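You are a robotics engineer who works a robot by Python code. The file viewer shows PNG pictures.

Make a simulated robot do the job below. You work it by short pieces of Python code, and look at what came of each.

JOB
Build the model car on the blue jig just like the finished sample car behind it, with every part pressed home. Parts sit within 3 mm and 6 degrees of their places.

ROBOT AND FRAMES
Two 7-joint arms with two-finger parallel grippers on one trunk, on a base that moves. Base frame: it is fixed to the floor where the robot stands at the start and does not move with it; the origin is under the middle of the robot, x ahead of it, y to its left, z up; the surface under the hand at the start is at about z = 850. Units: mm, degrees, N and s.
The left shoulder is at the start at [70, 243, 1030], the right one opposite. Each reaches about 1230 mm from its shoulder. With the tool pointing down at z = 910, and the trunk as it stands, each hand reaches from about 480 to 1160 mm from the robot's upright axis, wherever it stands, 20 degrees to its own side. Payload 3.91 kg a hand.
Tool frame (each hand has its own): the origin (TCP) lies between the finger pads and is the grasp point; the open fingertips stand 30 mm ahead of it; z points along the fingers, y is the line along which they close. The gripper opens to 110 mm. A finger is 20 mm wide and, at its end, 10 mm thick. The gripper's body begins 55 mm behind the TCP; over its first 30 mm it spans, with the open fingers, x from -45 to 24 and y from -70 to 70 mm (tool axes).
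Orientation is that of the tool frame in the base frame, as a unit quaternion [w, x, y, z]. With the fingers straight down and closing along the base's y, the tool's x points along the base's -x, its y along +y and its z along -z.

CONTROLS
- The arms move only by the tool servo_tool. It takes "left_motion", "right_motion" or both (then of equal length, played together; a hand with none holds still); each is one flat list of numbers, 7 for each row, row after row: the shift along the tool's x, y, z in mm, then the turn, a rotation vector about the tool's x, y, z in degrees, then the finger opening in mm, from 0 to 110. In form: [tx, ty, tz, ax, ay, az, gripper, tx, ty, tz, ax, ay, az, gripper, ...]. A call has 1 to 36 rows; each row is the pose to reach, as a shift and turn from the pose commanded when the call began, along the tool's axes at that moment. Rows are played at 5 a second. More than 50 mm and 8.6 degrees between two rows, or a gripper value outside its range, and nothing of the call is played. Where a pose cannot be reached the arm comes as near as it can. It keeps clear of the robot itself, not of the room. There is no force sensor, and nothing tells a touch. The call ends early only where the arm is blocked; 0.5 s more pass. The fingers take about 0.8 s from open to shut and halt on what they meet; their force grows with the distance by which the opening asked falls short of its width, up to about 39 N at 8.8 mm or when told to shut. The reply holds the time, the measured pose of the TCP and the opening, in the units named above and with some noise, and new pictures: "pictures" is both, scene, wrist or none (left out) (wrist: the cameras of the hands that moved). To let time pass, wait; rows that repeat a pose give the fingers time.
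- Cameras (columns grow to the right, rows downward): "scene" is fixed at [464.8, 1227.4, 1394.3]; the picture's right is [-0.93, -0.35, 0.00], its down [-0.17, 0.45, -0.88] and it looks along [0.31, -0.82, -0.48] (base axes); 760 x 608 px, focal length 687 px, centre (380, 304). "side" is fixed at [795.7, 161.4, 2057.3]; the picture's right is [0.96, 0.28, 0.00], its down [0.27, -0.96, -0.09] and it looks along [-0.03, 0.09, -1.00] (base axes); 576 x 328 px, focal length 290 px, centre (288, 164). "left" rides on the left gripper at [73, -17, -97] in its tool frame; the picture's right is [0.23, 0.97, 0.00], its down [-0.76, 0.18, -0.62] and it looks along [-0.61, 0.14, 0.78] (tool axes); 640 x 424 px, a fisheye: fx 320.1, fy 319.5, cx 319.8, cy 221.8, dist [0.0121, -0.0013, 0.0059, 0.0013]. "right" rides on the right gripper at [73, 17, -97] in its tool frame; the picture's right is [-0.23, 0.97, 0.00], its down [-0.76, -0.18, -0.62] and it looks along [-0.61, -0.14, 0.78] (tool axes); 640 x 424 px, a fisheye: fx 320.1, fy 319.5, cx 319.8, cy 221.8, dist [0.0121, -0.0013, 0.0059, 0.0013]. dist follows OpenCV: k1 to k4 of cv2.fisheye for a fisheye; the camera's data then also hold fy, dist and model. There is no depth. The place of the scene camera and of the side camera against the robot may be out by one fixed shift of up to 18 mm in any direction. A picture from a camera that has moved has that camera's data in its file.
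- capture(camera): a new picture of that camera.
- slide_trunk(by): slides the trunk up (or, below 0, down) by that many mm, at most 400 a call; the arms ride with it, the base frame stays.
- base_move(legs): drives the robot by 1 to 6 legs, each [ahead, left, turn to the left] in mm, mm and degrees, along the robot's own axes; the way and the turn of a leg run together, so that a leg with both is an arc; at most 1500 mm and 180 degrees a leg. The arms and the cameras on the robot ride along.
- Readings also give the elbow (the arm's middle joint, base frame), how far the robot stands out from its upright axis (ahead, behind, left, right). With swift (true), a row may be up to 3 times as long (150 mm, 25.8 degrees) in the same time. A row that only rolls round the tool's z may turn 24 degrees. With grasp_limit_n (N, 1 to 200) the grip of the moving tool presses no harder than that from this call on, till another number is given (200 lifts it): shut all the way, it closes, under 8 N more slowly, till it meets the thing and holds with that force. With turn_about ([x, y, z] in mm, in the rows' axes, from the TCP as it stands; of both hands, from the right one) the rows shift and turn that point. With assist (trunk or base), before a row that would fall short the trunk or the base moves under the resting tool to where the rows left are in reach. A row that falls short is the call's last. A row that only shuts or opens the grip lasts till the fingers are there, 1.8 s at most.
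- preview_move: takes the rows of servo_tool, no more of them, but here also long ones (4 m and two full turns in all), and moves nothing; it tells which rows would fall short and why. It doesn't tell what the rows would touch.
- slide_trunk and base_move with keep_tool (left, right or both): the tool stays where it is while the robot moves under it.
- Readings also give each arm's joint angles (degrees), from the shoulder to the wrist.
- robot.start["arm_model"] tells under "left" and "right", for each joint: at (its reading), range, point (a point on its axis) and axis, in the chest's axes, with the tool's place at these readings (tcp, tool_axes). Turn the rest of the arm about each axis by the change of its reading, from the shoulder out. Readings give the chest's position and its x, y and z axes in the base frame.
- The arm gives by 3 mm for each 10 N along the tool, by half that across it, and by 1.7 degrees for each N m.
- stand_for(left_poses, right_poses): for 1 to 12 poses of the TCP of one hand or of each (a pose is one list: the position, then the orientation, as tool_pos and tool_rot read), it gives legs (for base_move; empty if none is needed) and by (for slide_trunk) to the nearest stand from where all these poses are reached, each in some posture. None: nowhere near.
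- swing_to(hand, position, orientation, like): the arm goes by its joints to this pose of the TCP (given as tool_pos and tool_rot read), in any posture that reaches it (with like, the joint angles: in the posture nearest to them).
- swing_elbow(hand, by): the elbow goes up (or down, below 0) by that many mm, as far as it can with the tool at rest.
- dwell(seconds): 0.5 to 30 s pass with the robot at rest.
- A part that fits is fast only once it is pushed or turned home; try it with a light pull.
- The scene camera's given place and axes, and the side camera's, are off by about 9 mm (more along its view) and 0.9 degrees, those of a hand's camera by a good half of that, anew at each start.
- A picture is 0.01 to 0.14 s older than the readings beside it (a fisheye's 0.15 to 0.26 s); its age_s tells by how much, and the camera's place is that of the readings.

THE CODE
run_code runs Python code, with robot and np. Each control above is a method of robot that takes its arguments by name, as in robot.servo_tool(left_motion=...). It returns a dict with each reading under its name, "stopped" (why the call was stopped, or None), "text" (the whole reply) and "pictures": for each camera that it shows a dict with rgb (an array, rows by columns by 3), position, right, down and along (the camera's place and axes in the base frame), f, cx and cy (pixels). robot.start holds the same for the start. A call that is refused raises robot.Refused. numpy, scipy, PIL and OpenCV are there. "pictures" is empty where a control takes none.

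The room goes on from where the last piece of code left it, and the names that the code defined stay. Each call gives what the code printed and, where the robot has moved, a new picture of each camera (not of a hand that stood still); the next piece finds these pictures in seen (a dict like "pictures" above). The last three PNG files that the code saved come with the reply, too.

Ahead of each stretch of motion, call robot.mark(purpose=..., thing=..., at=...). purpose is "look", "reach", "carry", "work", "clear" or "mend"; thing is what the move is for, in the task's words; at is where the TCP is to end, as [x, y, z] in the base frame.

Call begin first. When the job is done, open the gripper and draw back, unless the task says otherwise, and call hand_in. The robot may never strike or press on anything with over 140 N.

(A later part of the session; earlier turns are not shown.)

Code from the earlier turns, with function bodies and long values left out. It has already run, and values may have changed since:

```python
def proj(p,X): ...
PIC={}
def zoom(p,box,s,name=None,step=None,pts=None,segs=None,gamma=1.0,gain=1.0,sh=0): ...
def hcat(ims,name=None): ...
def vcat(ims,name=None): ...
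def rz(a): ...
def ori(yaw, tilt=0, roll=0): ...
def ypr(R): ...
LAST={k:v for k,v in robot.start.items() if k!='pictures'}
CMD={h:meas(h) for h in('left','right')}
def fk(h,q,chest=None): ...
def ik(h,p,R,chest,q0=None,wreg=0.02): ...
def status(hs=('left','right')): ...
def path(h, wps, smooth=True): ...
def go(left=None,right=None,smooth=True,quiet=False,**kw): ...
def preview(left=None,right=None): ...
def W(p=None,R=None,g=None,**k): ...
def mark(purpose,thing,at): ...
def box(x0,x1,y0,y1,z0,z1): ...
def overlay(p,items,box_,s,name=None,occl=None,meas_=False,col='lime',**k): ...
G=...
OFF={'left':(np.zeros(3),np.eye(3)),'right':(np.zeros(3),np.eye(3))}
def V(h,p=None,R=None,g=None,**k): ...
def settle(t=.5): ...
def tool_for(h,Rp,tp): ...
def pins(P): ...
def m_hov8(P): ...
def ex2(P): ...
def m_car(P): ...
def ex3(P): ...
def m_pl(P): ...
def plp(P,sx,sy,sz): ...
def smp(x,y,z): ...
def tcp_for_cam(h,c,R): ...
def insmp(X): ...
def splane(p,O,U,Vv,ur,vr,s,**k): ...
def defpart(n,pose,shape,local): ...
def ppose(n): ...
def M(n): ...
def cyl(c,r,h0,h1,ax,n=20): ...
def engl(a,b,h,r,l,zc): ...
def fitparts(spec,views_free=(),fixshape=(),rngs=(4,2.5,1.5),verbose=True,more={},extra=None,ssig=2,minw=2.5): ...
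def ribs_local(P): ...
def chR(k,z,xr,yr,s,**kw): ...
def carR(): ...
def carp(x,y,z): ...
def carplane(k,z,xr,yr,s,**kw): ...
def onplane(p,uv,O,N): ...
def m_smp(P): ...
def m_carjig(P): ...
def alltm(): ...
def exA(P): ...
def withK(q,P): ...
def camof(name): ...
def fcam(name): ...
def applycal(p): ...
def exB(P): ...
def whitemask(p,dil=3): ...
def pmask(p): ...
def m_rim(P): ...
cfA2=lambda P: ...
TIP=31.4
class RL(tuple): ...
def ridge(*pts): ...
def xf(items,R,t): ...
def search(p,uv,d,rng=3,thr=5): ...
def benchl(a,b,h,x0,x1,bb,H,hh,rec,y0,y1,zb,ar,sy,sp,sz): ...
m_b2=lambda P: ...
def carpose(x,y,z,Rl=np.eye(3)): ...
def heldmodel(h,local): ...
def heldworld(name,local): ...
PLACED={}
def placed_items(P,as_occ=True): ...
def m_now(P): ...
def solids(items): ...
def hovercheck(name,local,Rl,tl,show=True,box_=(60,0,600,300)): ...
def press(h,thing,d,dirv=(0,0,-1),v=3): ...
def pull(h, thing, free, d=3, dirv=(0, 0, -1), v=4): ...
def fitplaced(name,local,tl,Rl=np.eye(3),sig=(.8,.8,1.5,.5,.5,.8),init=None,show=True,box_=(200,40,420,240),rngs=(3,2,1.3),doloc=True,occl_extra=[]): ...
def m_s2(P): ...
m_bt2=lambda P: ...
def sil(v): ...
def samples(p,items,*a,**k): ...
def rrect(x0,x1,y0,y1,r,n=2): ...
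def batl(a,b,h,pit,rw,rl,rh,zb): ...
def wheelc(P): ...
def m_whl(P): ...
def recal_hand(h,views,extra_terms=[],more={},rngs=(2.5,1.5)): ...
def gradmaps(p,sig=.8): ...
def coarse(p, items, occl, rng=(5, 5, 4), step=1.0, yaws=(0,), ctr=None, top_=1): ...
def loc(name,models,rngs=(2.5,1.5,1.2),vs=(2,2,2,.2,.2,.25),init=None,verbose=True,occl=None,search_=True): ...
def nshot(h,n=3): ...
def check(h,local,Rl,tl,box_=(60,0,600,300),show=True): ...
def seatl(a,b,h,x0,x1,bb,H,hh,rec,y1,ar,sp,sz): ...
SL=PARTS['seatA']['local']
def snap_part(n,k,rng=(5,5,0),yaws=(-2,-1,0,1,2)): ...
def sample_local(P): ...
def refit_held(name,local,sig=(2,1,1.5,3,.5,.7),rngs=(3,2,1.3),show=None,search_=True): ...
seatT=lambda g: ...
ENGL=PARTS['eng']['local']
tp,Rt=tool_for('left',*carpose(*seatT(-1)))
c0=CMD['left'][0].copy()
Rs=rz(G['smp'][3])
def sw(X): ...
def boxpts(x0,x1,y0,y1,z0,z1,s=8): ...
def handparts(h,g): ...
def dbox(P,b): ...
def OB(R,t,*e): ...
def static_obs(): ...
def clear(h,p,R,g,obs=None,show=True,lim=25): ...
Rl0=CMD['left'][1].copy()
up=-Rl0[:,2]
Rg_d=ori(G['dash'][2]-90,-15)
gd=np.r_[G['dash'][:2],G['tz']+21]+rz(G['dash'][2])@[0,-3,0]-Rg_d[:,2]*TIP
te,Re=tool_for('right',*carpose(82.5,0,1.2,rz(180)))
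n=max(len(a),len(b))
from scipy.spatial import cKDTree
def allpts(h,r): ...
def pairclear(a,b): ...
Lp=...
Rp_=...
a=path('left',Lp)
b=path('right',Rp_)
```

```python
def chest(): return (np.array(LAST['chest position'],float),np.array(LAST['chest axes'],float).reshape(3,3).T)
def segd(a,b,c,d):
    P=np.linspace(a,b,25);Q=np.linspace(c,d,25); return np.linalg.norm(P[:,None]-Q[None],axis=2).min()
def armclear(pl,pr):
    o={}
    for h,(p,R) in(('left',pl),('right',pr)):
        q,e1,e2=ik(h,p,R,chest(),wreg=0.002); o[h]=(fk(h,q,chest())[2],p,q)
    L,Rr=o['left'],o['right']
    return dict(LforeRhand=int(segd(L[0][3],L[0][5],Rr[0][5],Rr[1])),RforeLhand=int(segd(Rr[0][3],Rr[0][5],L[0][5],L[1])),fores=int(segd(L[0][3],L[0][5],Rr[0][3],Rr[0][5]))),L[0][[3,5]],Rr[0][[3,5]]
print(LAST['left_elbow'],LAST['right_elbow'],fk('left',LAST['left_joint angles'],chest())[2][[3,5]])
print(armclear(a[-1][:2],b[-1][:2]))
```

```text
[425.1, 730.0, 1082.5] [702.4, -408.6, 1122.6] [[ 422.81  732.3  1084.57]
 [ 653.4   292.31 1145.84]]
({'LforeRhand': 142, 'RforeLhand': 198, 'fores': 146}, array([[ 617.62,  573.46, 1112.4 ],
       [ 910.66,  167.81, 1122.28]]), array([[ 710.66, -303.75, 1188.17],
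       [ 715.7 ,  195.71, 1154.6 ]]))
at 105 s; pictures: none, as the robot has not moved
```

```python
mark('carry','motor to its bay (left hand reaches for the dashboard)',te+[0,0,24])
go(left=Lp,right=Rp_)
settle()
kd=nshot('left'); km=nshot('right')
hovercheck(km,ENGL,rz(180),(82.5,0,1.2),box_=(160,20,480,260))
zoom(PIC[kd],(0,0,640,424),2.2,'b.png')
```

```text
left [959.1 165.8 940.2] [176.05 -15.05  -0.18] w 23.2 | err [-0.65  1.12  1.48] [ 0.17 -0.07 -0.2 ] | q [ 100.   42.  -92.  102.   85.  -84. -124.]
right [716.4 193.3 966.9] [13.9   0.14 -0.71] w 30.6 | err [-0.13 -0.19  2.32] [ 0.01 -0.05  0.09] | q [106.  11. -91. 107. -76.  88. -98.]
right119:401/0.31
   v_right119 [-0.54 -0.73 -0.62 -0.11 -0.02  0.36] +- [0.11 0.09 0.15 0.06 0.07 0.03]
vis right119 [715.43 192.59 966.78] [14.22  0.13 -0.83] cmd-vis [ 1.1  0.9 -2.2] [ 0.11  0.07 -0.42] read-vis [0.67 0.91 0.32] [ 0.12  0.02 -0.21]
part off target (car axes) [ 0.7   0.82 24.7 ] rot [ 0.04 -0.12  0.42]
at 109 s; pictures: scene, right, left, side, a.png, b.png
```

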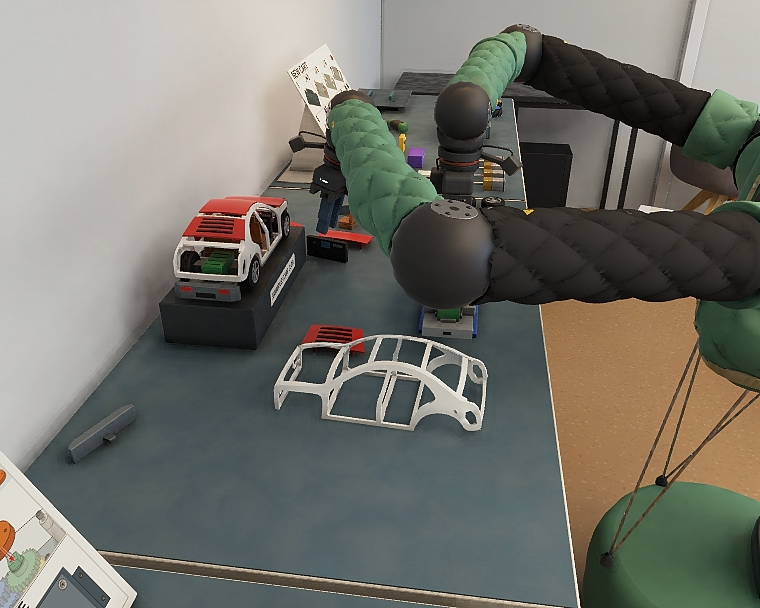

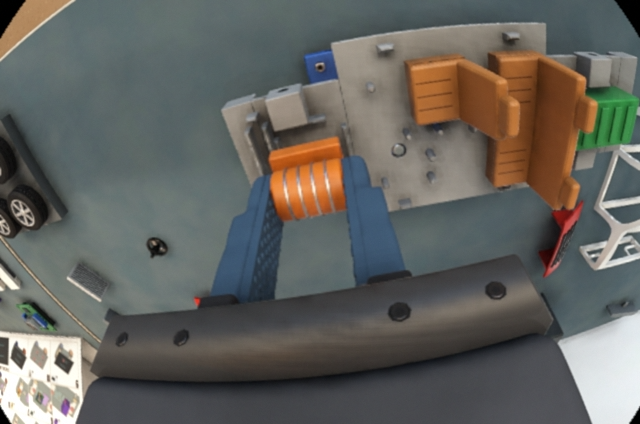

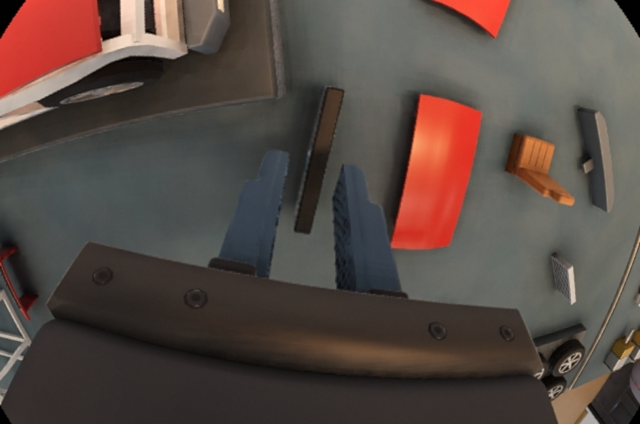

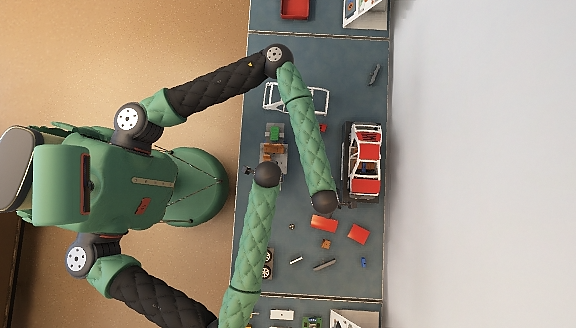

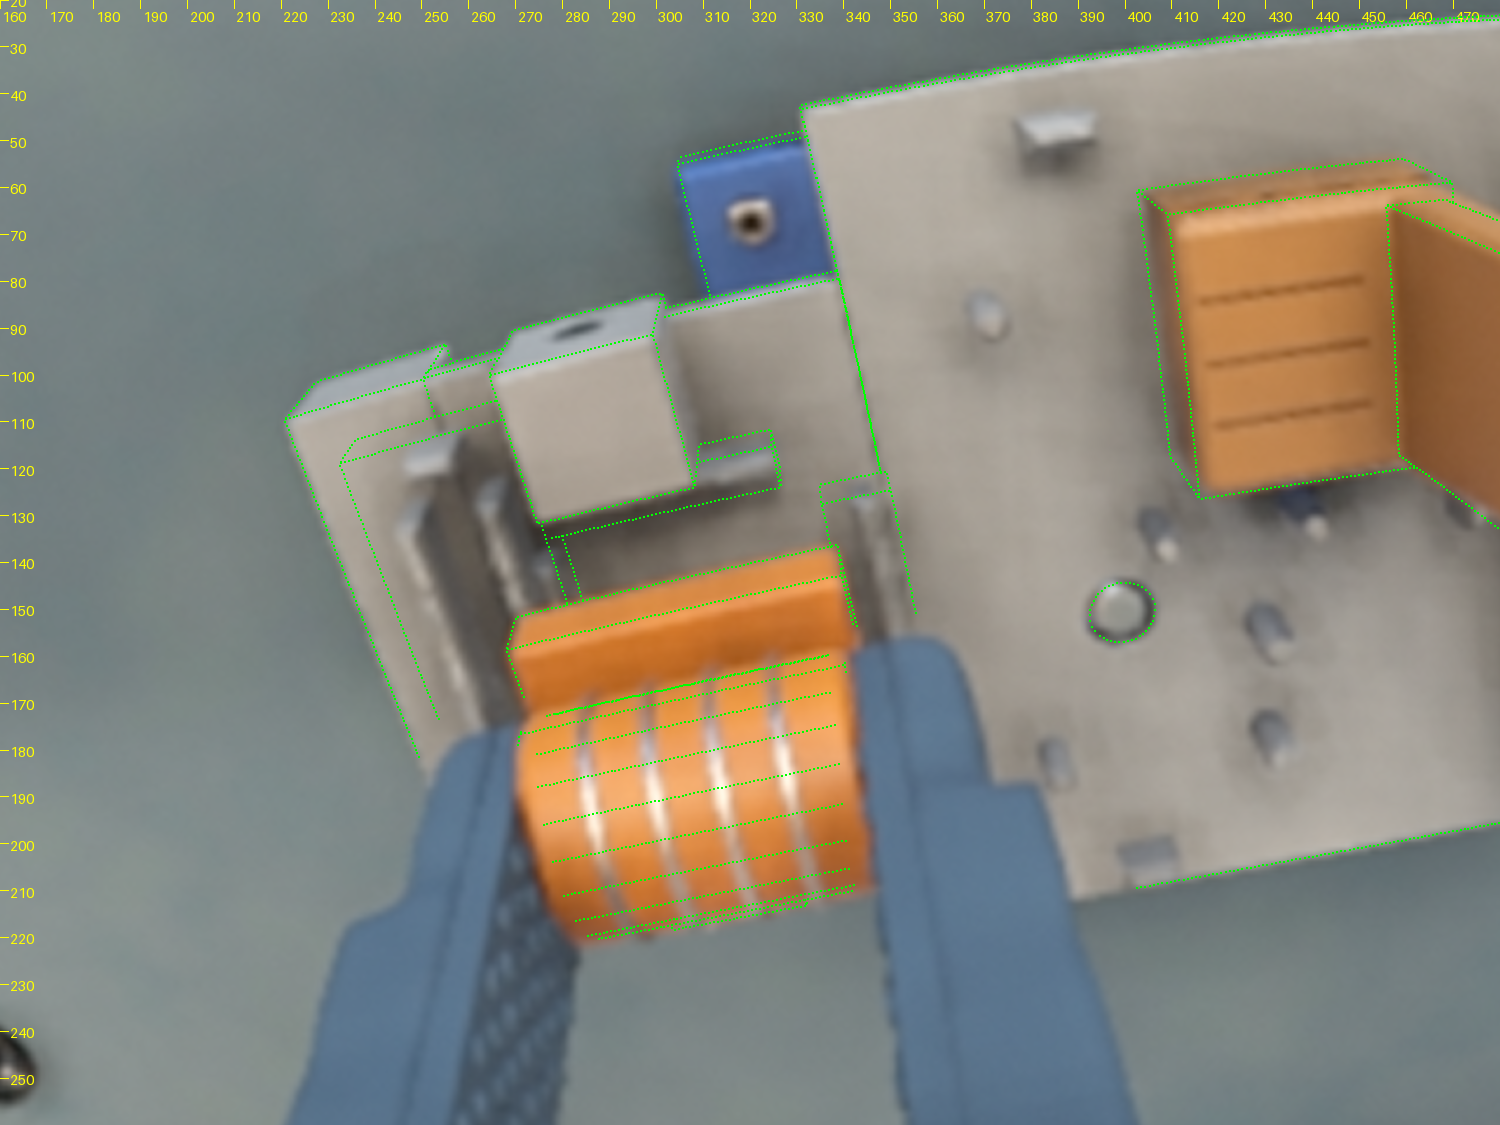

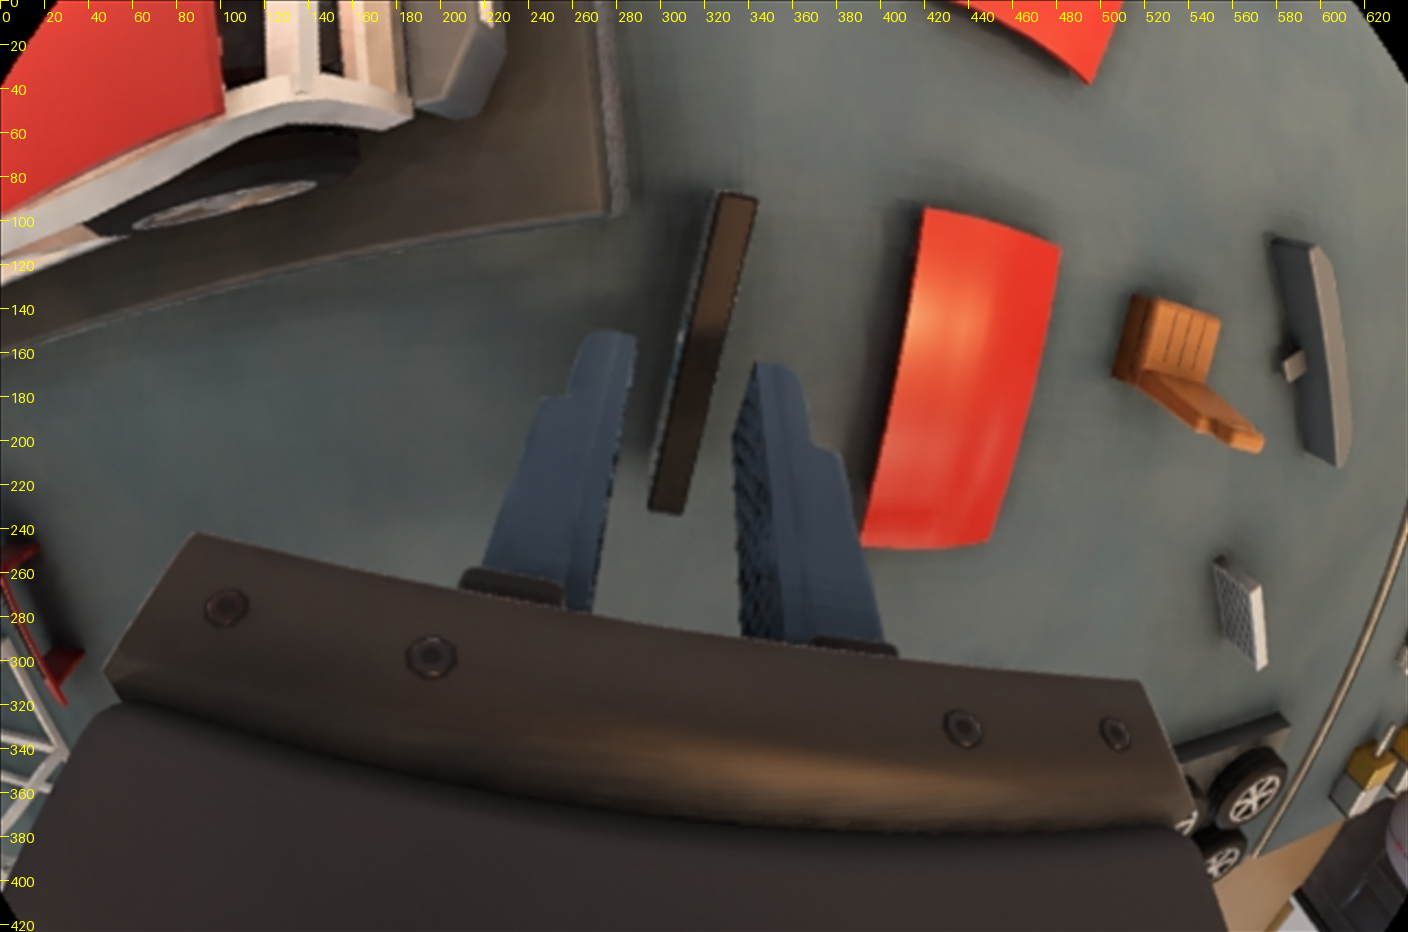

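```python
loc(kd,[M('dash'),m_pl,M('seatB'),m_whl],vs=(2,2,2,.15,.15,.2))
d0=G['dash'].copy()
fitparts({'dash':[kd,'leftB','left11']},fixshape=(),rngs=(3,2,1.3))
overlay(PIC[kd],M('dash')(G)+m_pl(G)+M('seatB')(G)+m_whl(G),(200,0,640,260),3.2,'b.png',gamma=.6)
vcat([hcat([carplane(k,z,(55,130),(-35,35),9,gamma=.8) for k in ks]) for ks,z in((('left114',km),5.5),(('left114',km),9.3))],'a.png')
```

```text
left118:158/0.38 left118:124/0.44 left118:119/0.38 left118:0/0.00
   v_left118 [-0.59  3.28  1.5   0.1  -0.27  0.22] +- [0.1  0.08 0.32 0.08 0.12 0.02]
vis left118 [958.94 168.24 942.08] [176.22 -15.29  -0.33] cmd-vis [ 0.81 -3.56 -3.36] [-0.3   0.31 -0.01] read-vis [ 0.16 -2.14 -1.78] [-0.13  0.25 -0.21]
dash:left118:172/0.34 dash:leftB:0/0.00 dash:left11:117/0.38
   dash [967.84 164.35 -93.8 ] +- [0.12 0.04 0.09]
   dash_s [ 4.83 41.17 38.61] +- [0.04 0.12 0.15]
at 109 s; pictures: b.png, a.png
```

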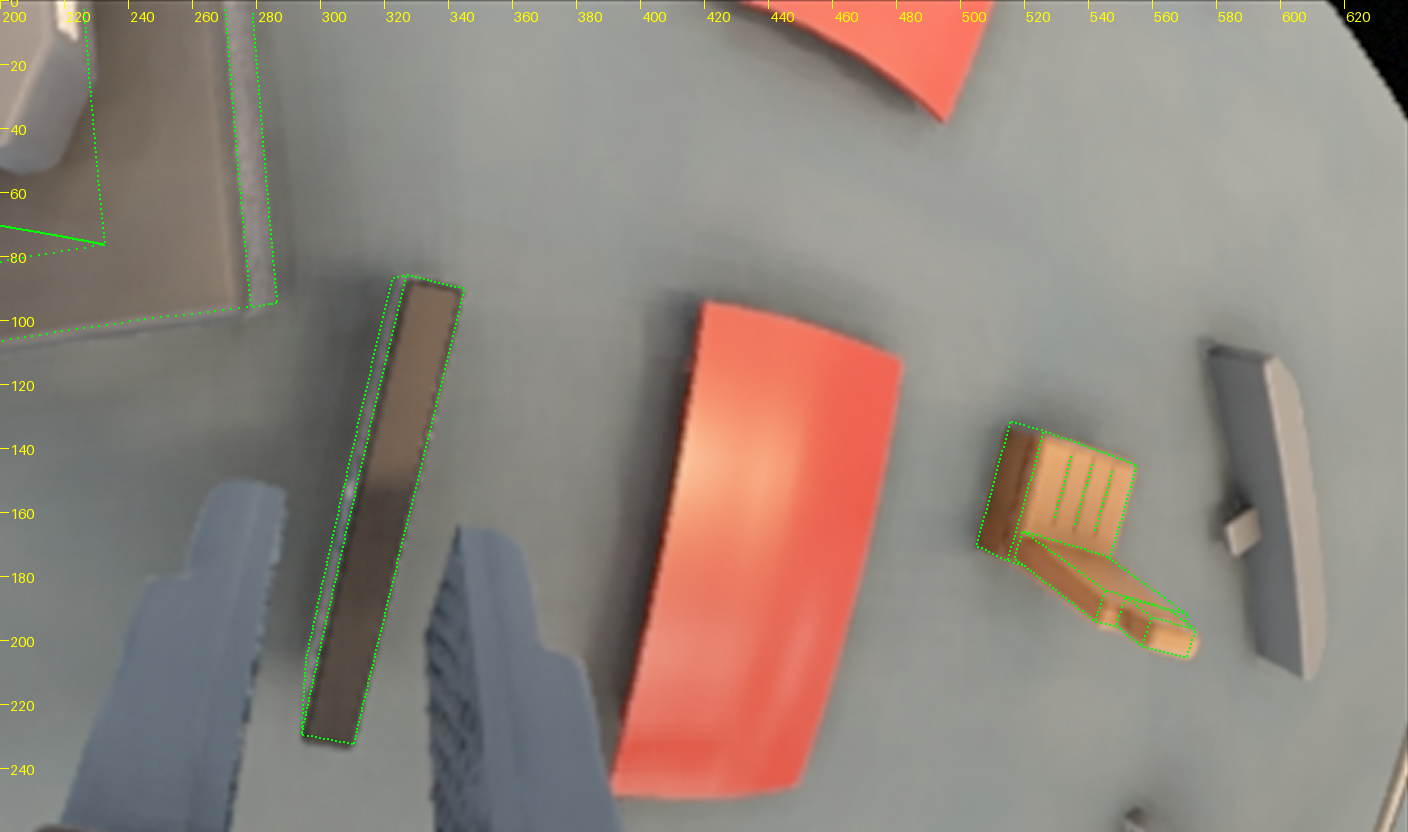

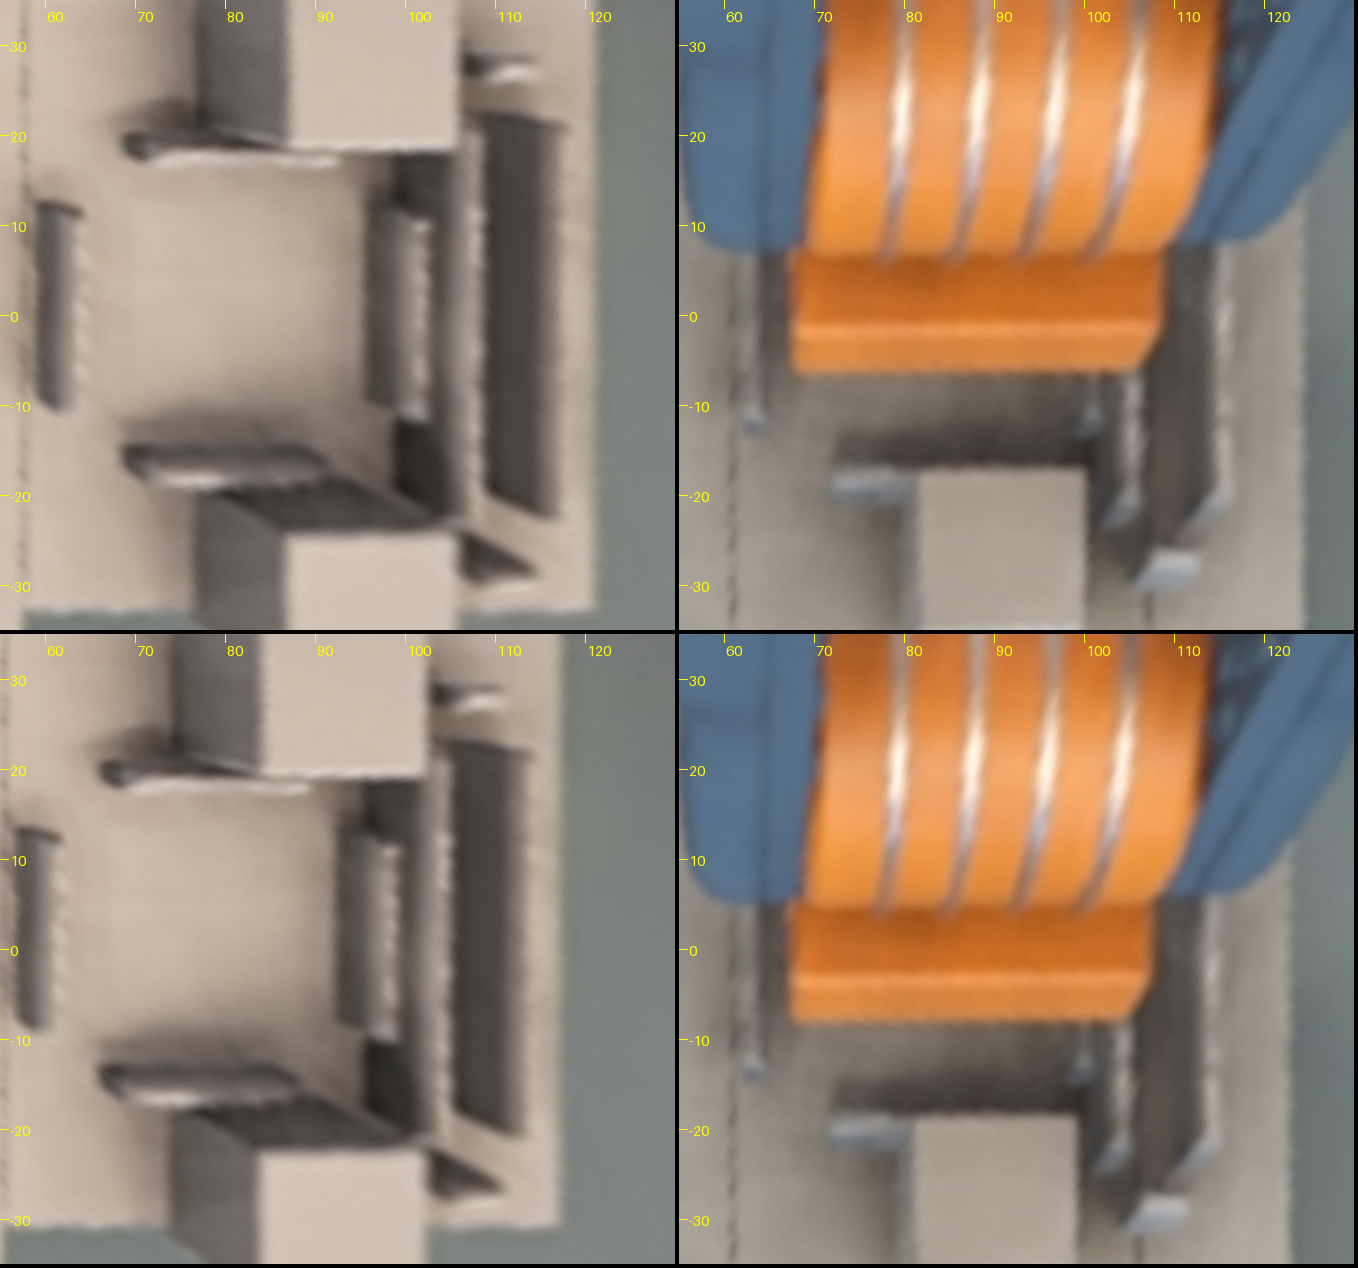

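```python
ENGT=(82.3,-0.1,1.0)
te,Re=tool_for('right',*carpose(*ENGT,rz(180)))
Rg_d=ori(G['dash'][2]-90,-15); gd=np.r_[G['dash'][:2],G['tz']+22]+rz(G['dash'][2])@[0,-1,0]-Rg_d[:,2]*TIP
clear('left',gd,Rg_d,24)
mark('carry','motor into its bay (left hand goes down to the dashboard)',te)
go(left=[V('left',gd+[0,0,20],Rg_d,v=10),V('left',gd,Rg_d,v=8)],right=[V('right',te+[0,0,10],Re,v=7),V('right',te,Re,v=4)])
mark('reach','dashboard',gd)
go(left=[W(g=0)],quiet=True)
km2=check('right',ENGL,rz(180),ENGT,box_=(160,20,480,260)); kd2=nshot('left'); status()
```

```text
left [959. 165. 902.] [176.2 -15.    0. ] [(16.0, 'cam', 'smp_mid'), (19.2, 'fing', 'plinth'), (19.8, 'fing', 'table'), (22.2, 'body', 'smp_mid')]
left [959.2 162.3 901.6] [176.08 -14.61   0.08] w 23.2 | err [-0.35  0.9   3.23] [ 0.25  0.08 -0.12] | q [  98.   42.  -94.  102.   83.  -82. -123.]
right [715.1 192.7 942.3] [13.44  0.25 -0.84] w 30.6 | err [-0.38 -1.37  2.62] [-0.2  -0.25  0.06] | q [105.  11. -92. 108. -77.  87. -97.]
right120:398/0.43
   v_right120 [-1.41 -1.19 -1.34  0.    0.06  0.35] +- [0.08 0.06 0.12 0.06 0.07 0.04]
vis right120 [713.9  193.23 942.27] [13.77  0.17 -0.73] cmd-vis [ 1.59  0.84 -2.59] [ 0.12  0.15 -0.39] read-vis [ 1.3  -0.43 -0.07] [-0.1   0.01 -0.21]
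part off target (car axes) [-0.16 -0.4   0.4 ] rot [ 0.08 -0.03 -0.03]
left [960.6 163.2 901. ] [176.21 -14.5    0.21] w 8.8 | err [1.05 1.8  2.63] [ 0.12  0.2  -0.02] | q [  98.   42.  -94.  102.   83.  -82. -123.]
right [715.2 192.8 942.2] [13.55  0.13 -0.82] w 30.6 | err [-0.28 -1.27  2.52] [-0.21 -0.14  0.17] | q [105.  11. -92. 108. -77.  87. -98.]
at 112 s; pictures: scene, right, left, side, a.png
```

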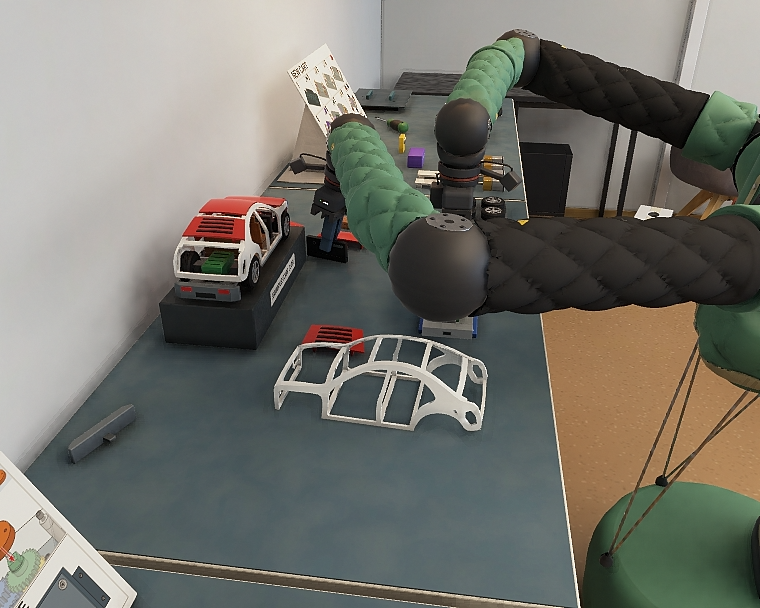

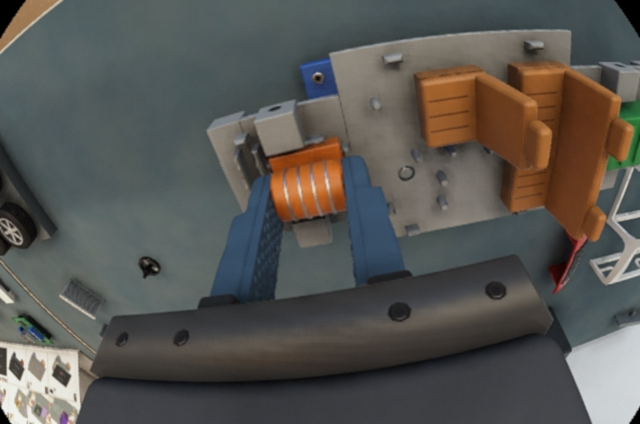

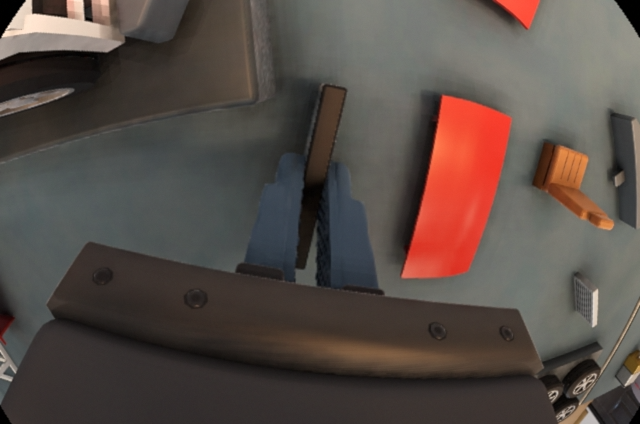

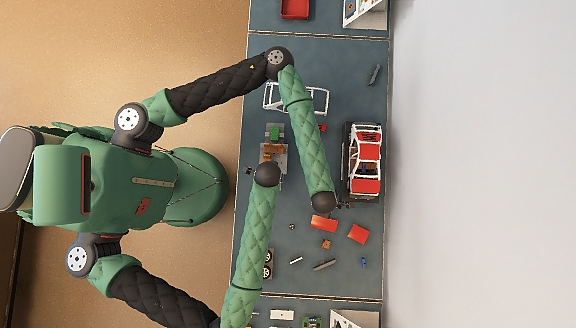

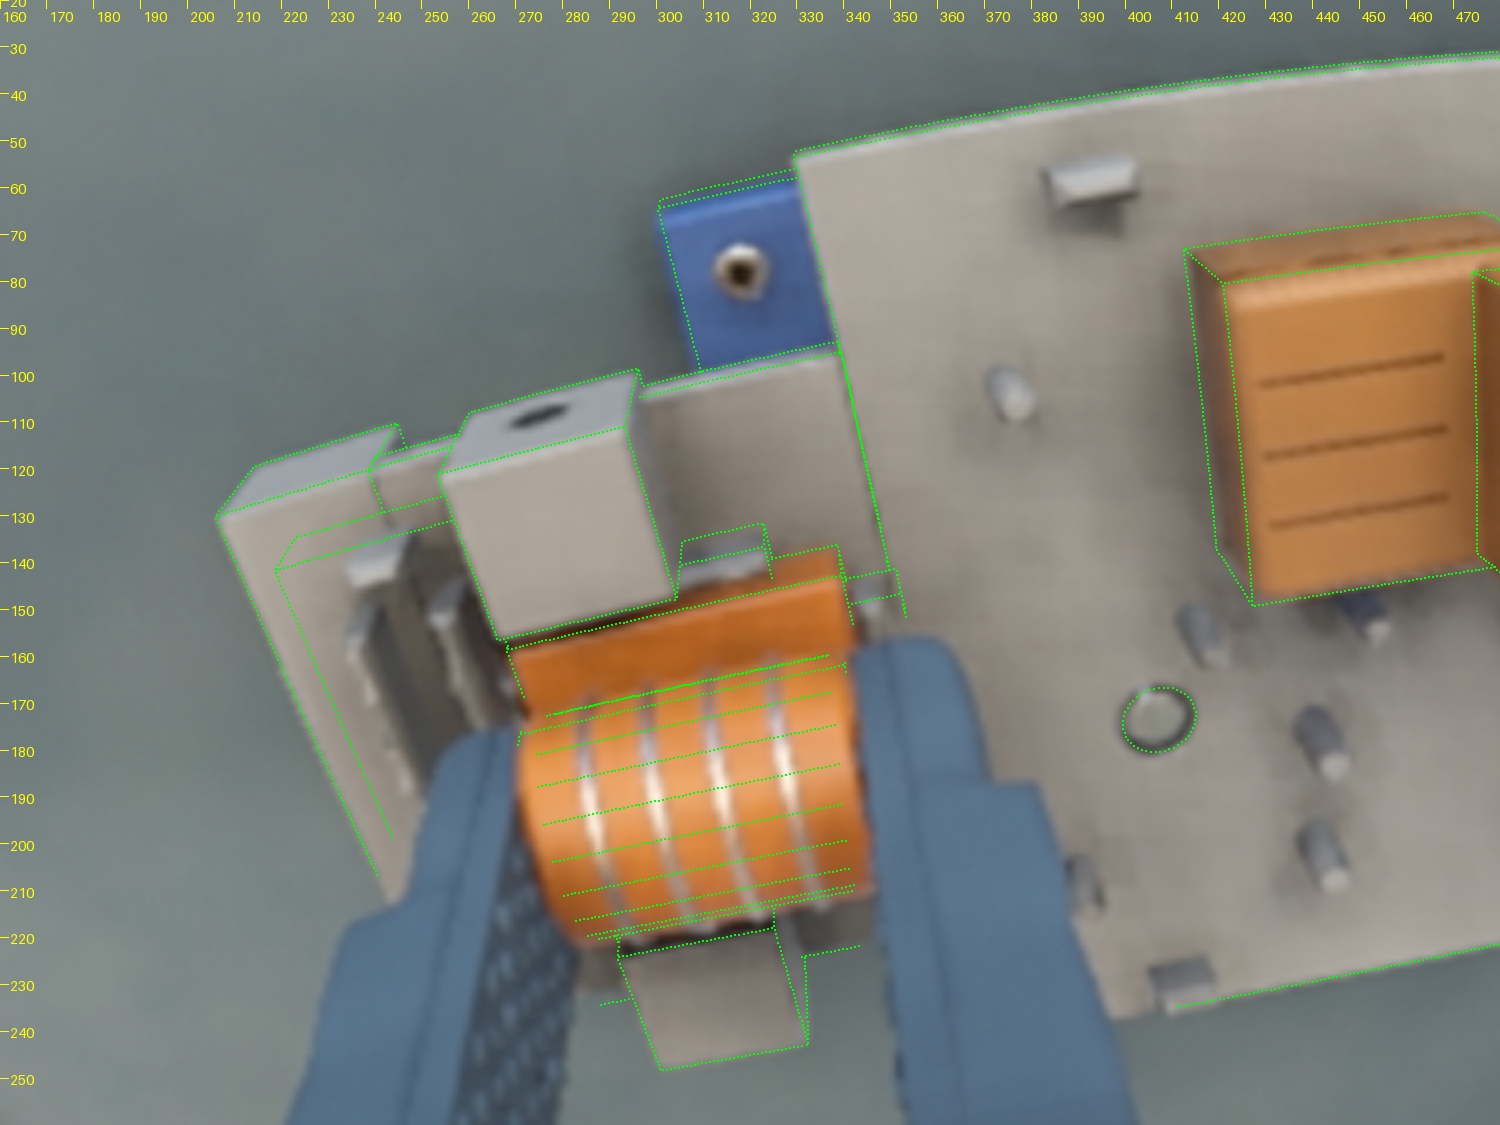

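```python
mark('work','motor: press home',te-[0,0,1])
cm=CMD['right'][0].copy()
go(right=[W(cm+[0,0,-8],v=4),W(n=1)],quiet=True)
km3=check('right',ENGL,rz(180),ENGT,show=False)
loc(kd2,[m_pl,M('seatB'),m_whl,M('dash')],vs=(2,2,2,.15,.15,.2))
X=np.array([[903,-97,864.]]); ims=[]
for k,p in PIC.items():
    uv=proj(p,X)[0]; H_,W_=p['rgb'].shape[:2]; dist=np.linalg.norm(p['position']-X[0])
    if 5<uv[0]<W_-5 and 5<uv[1]<H_-5 and p['f']/dist>0.7: print(k,uv.round(),round(p['f']/dist,2),(p['position']-X[0]).round())
```

```text
right122:398/0.37
   v_right122 [-0.48 -0.34 -0.93 -0.02 -0.03  0.38] +- [0.08 0.06 0.11 0.06 0.07 0.03]
vis right122 [714.05 193.25 941.91] [13.77  0.03 -0.46] cmd-vis [  1.43   0.81 -10.23] [-0.11 -0.04 -0.39] read-vis [ 1.25 -0.25 -0.11] [ 0.   -0.03 -0.22]
part off target (car axes) [-0.34 -0.34  0.03] rot [-0.06  0.24 -0.03]
left121:58/0.51 left121:141/0.44 left121:0/0.00 left121:108/0.59
   v_left121 [-0.66  0.88  0.73  0.25 -0.2   0.17] +- [0.04 0.05 0.31 0.09 0.12 0.03]
vis left121 [959.51 164.38 902.21] [176.23 -14.7   -0.16] cmd-vis [ 0.03 -2.98 -3.84] [-0.47  0.03 -0.09] read-vis [ 1.09 -1.18 -1.21] [-0.34  0.23 -0.11]
right0 [351.  61.] 0.73 [-85. -26. 430.]
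right2 [162. 169.] 0.89 [-193.  118.  277.]
right3 [161. 170.] 0.9 [-192.  117.  275.]
right4 [161. 169.] 0.9 [-191.  117.  275.]
right5 [161. 169.] 0.9 [-191.  117.  275.]
right6 [161. 169.] 0.9 [-191.  118.  275.]
right7 [258. 322.] 1.0 [-232.  135.  171.]
right8 [258. 368.] 1.07 [-234.  139.  122.]
right9 [261. 368.] 1.07 [-234.  140.  124.]
right110 [148. 281.] 0.99 [-178.  204.  178.]
right112 [129. 327.] 1.08 [-177.  203.  125.]
left118 [572. 274.] 0.91 [101. 275. 193.]
right119 [ 84. 284.] 0.72 [-268.  292.  201.]
right120 [ 77. 301.] 0.73 [-270.  294.  177.]
left121 [594. 296.] 0.98 [103. 271. 152.]
right122 [ 76. 303.] 0.74 [-269.  293.  176.]
at 113 s; pictures: scene, side
```

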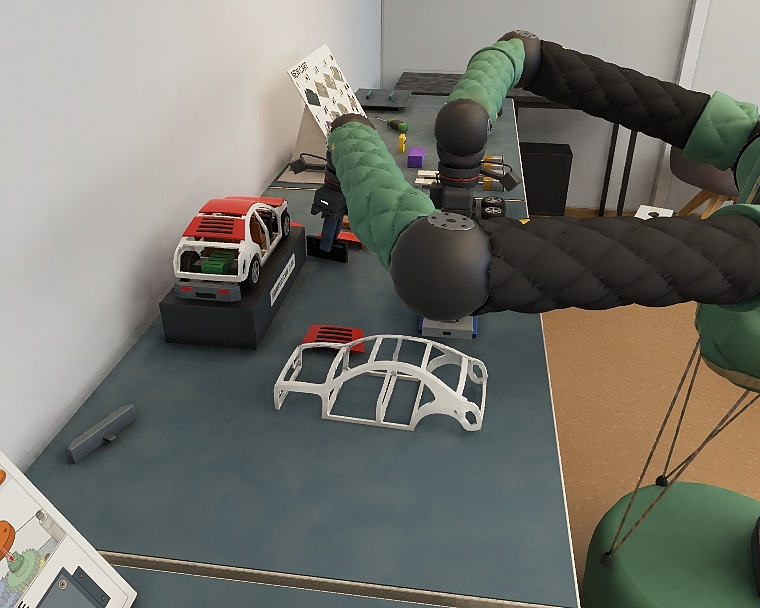

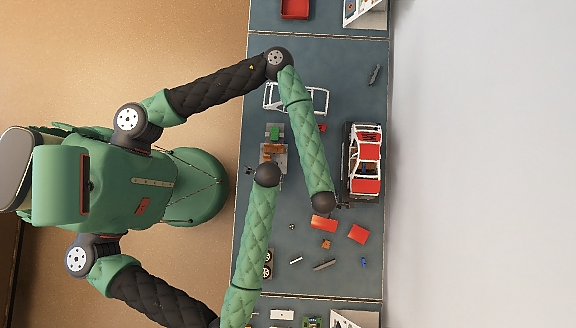

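```python
PLACED['eng']=(ENGL,np.eye(3),(82.2,-0.3,1.0))
defpart('gri',[897,-100,42-90],[3,26,30],lambda a,b,h:[box(-a,a,-b,b,0,h)])
ks=['right0','right6','right110','right112','left118','left121']
ims=[]
for k in ks:
    c=proj(PIC[k],np.array([[897,-100,864.]]))[0]; ims.append(overlay(PIC[k],M('gri')(G),(c[0]-40,c[1]-35,c[0]+40,c[1]+35),6,gamma=.8))
vcat([hcat(ims[:3]),hcat(ims[3:])],'a.png')
ims=[]
X=np.array([sw([112,0,20])])
for k,p in PIC.items():
    uv=proj(p,X)[0]; H_,W_=p['rgb'].shape[:2]; dist=np.linalg.norm(p['position']-X[0]); d=Rs.T@(p['position']-X[0])
    if 5<uv[0]<W_-5 and 5<uv[1]<H_-5 and d[0]>-20: print(k,uv.round(),round(p['f']/dist,2),d.round())
```

```text
side0 [362. 190.] 0.26 [  18. -277. 1100.]
right0 [592. 156.] 0.58 [ 300. -321.  336.]
right1 [607.  81.] 0.63 [ 329. -200.  335.]
right2 [405. 364.] 0.7 [ 135. -393.  184.]
right3 [405. 366.] 0.71 [ 136. -392.  182.]
right4 [405. 366.] 0.71 [ 136. -391.  182.]
right5 [405. 366.] 0.71 [ 136. -391.  182.]
right6 [405. 366.] 0.71 [ 136. -391.  181.]
right7 [586. 384.] 0.71 [ 110. -427.   78.]
leftB [294.  25.] 1.63 [  2. -43. 191.]
right8 [607. 416.] 0.73 [ 105. -428.   29.]
right9 [610. 416.] 0.73 [ 105. -428.   30.]
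right110 [516. 396.] 0.86 [  55. -359.   85.]
side11 [362. 190.] 0.26 [  18. -277. 1100.]
at 113 s; pictures: a.png
```

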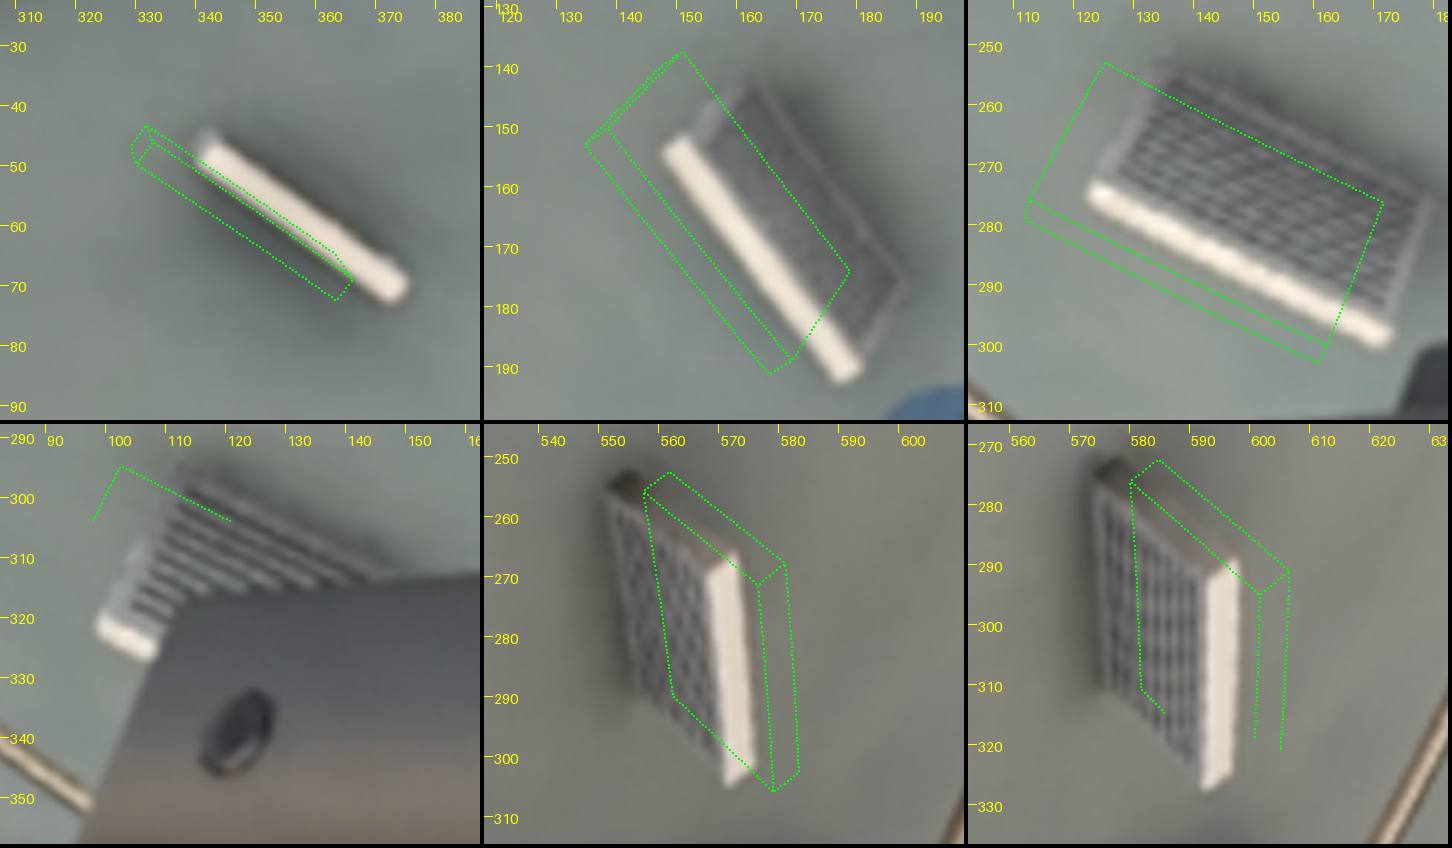

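```python
G['gri']=np.array([899,-90,42-90.]); snap_part('gri','right110',rng=(6,6,0),yaws=(-3,-2,-1,0,1,2,3))
fitparts({'gri':['right0','right6','right110','left118','left121']},rngs=(4,2.5,1.5),minw=1.5)
ims=[]
for k in ks:
    c=proj(PIC[k],np.array([[899,-90,864.]]))[0]; ims.append(overlay(PIC[k],M('gri')(G),(c[0]-40,c[1]-35,c[0]+40,c[1]+35),6,gamma=.8))
vcat([hcat(ims[:3]),hcat(ims[3:])],'a.png')
ims=[]
for k in ('right0','right1','right6','leftB'):
    c=proj(PIC[k],np.array([sw([112,0,20])]))[0]; r=45 if k!='leftB' else 90
    ims.append(zoom(PIC[k],(c[0]-r,c[1]-r,c[0]+r,c[1]+r),330/r,gamma=.6))
vcat([hcat(ims[:2]),hcat(ims[2:])],'b.png')
```

```text
snap gri [-5.   4.5  0. ] -3
gri:right0:16/0.78 gri:right6:51/1.33 gri:right110:63/0.15 gri:left118:52/0.32 gri:left121:42/0.24
   gri [897.03 -89.7  -48.28] +- [0.19 0.2  0.37]
   gri_s [ 3.41 24.19 26.56] +- [0.1  0.24 0.17]
at 113 s; pictures: a.png, b.png
```

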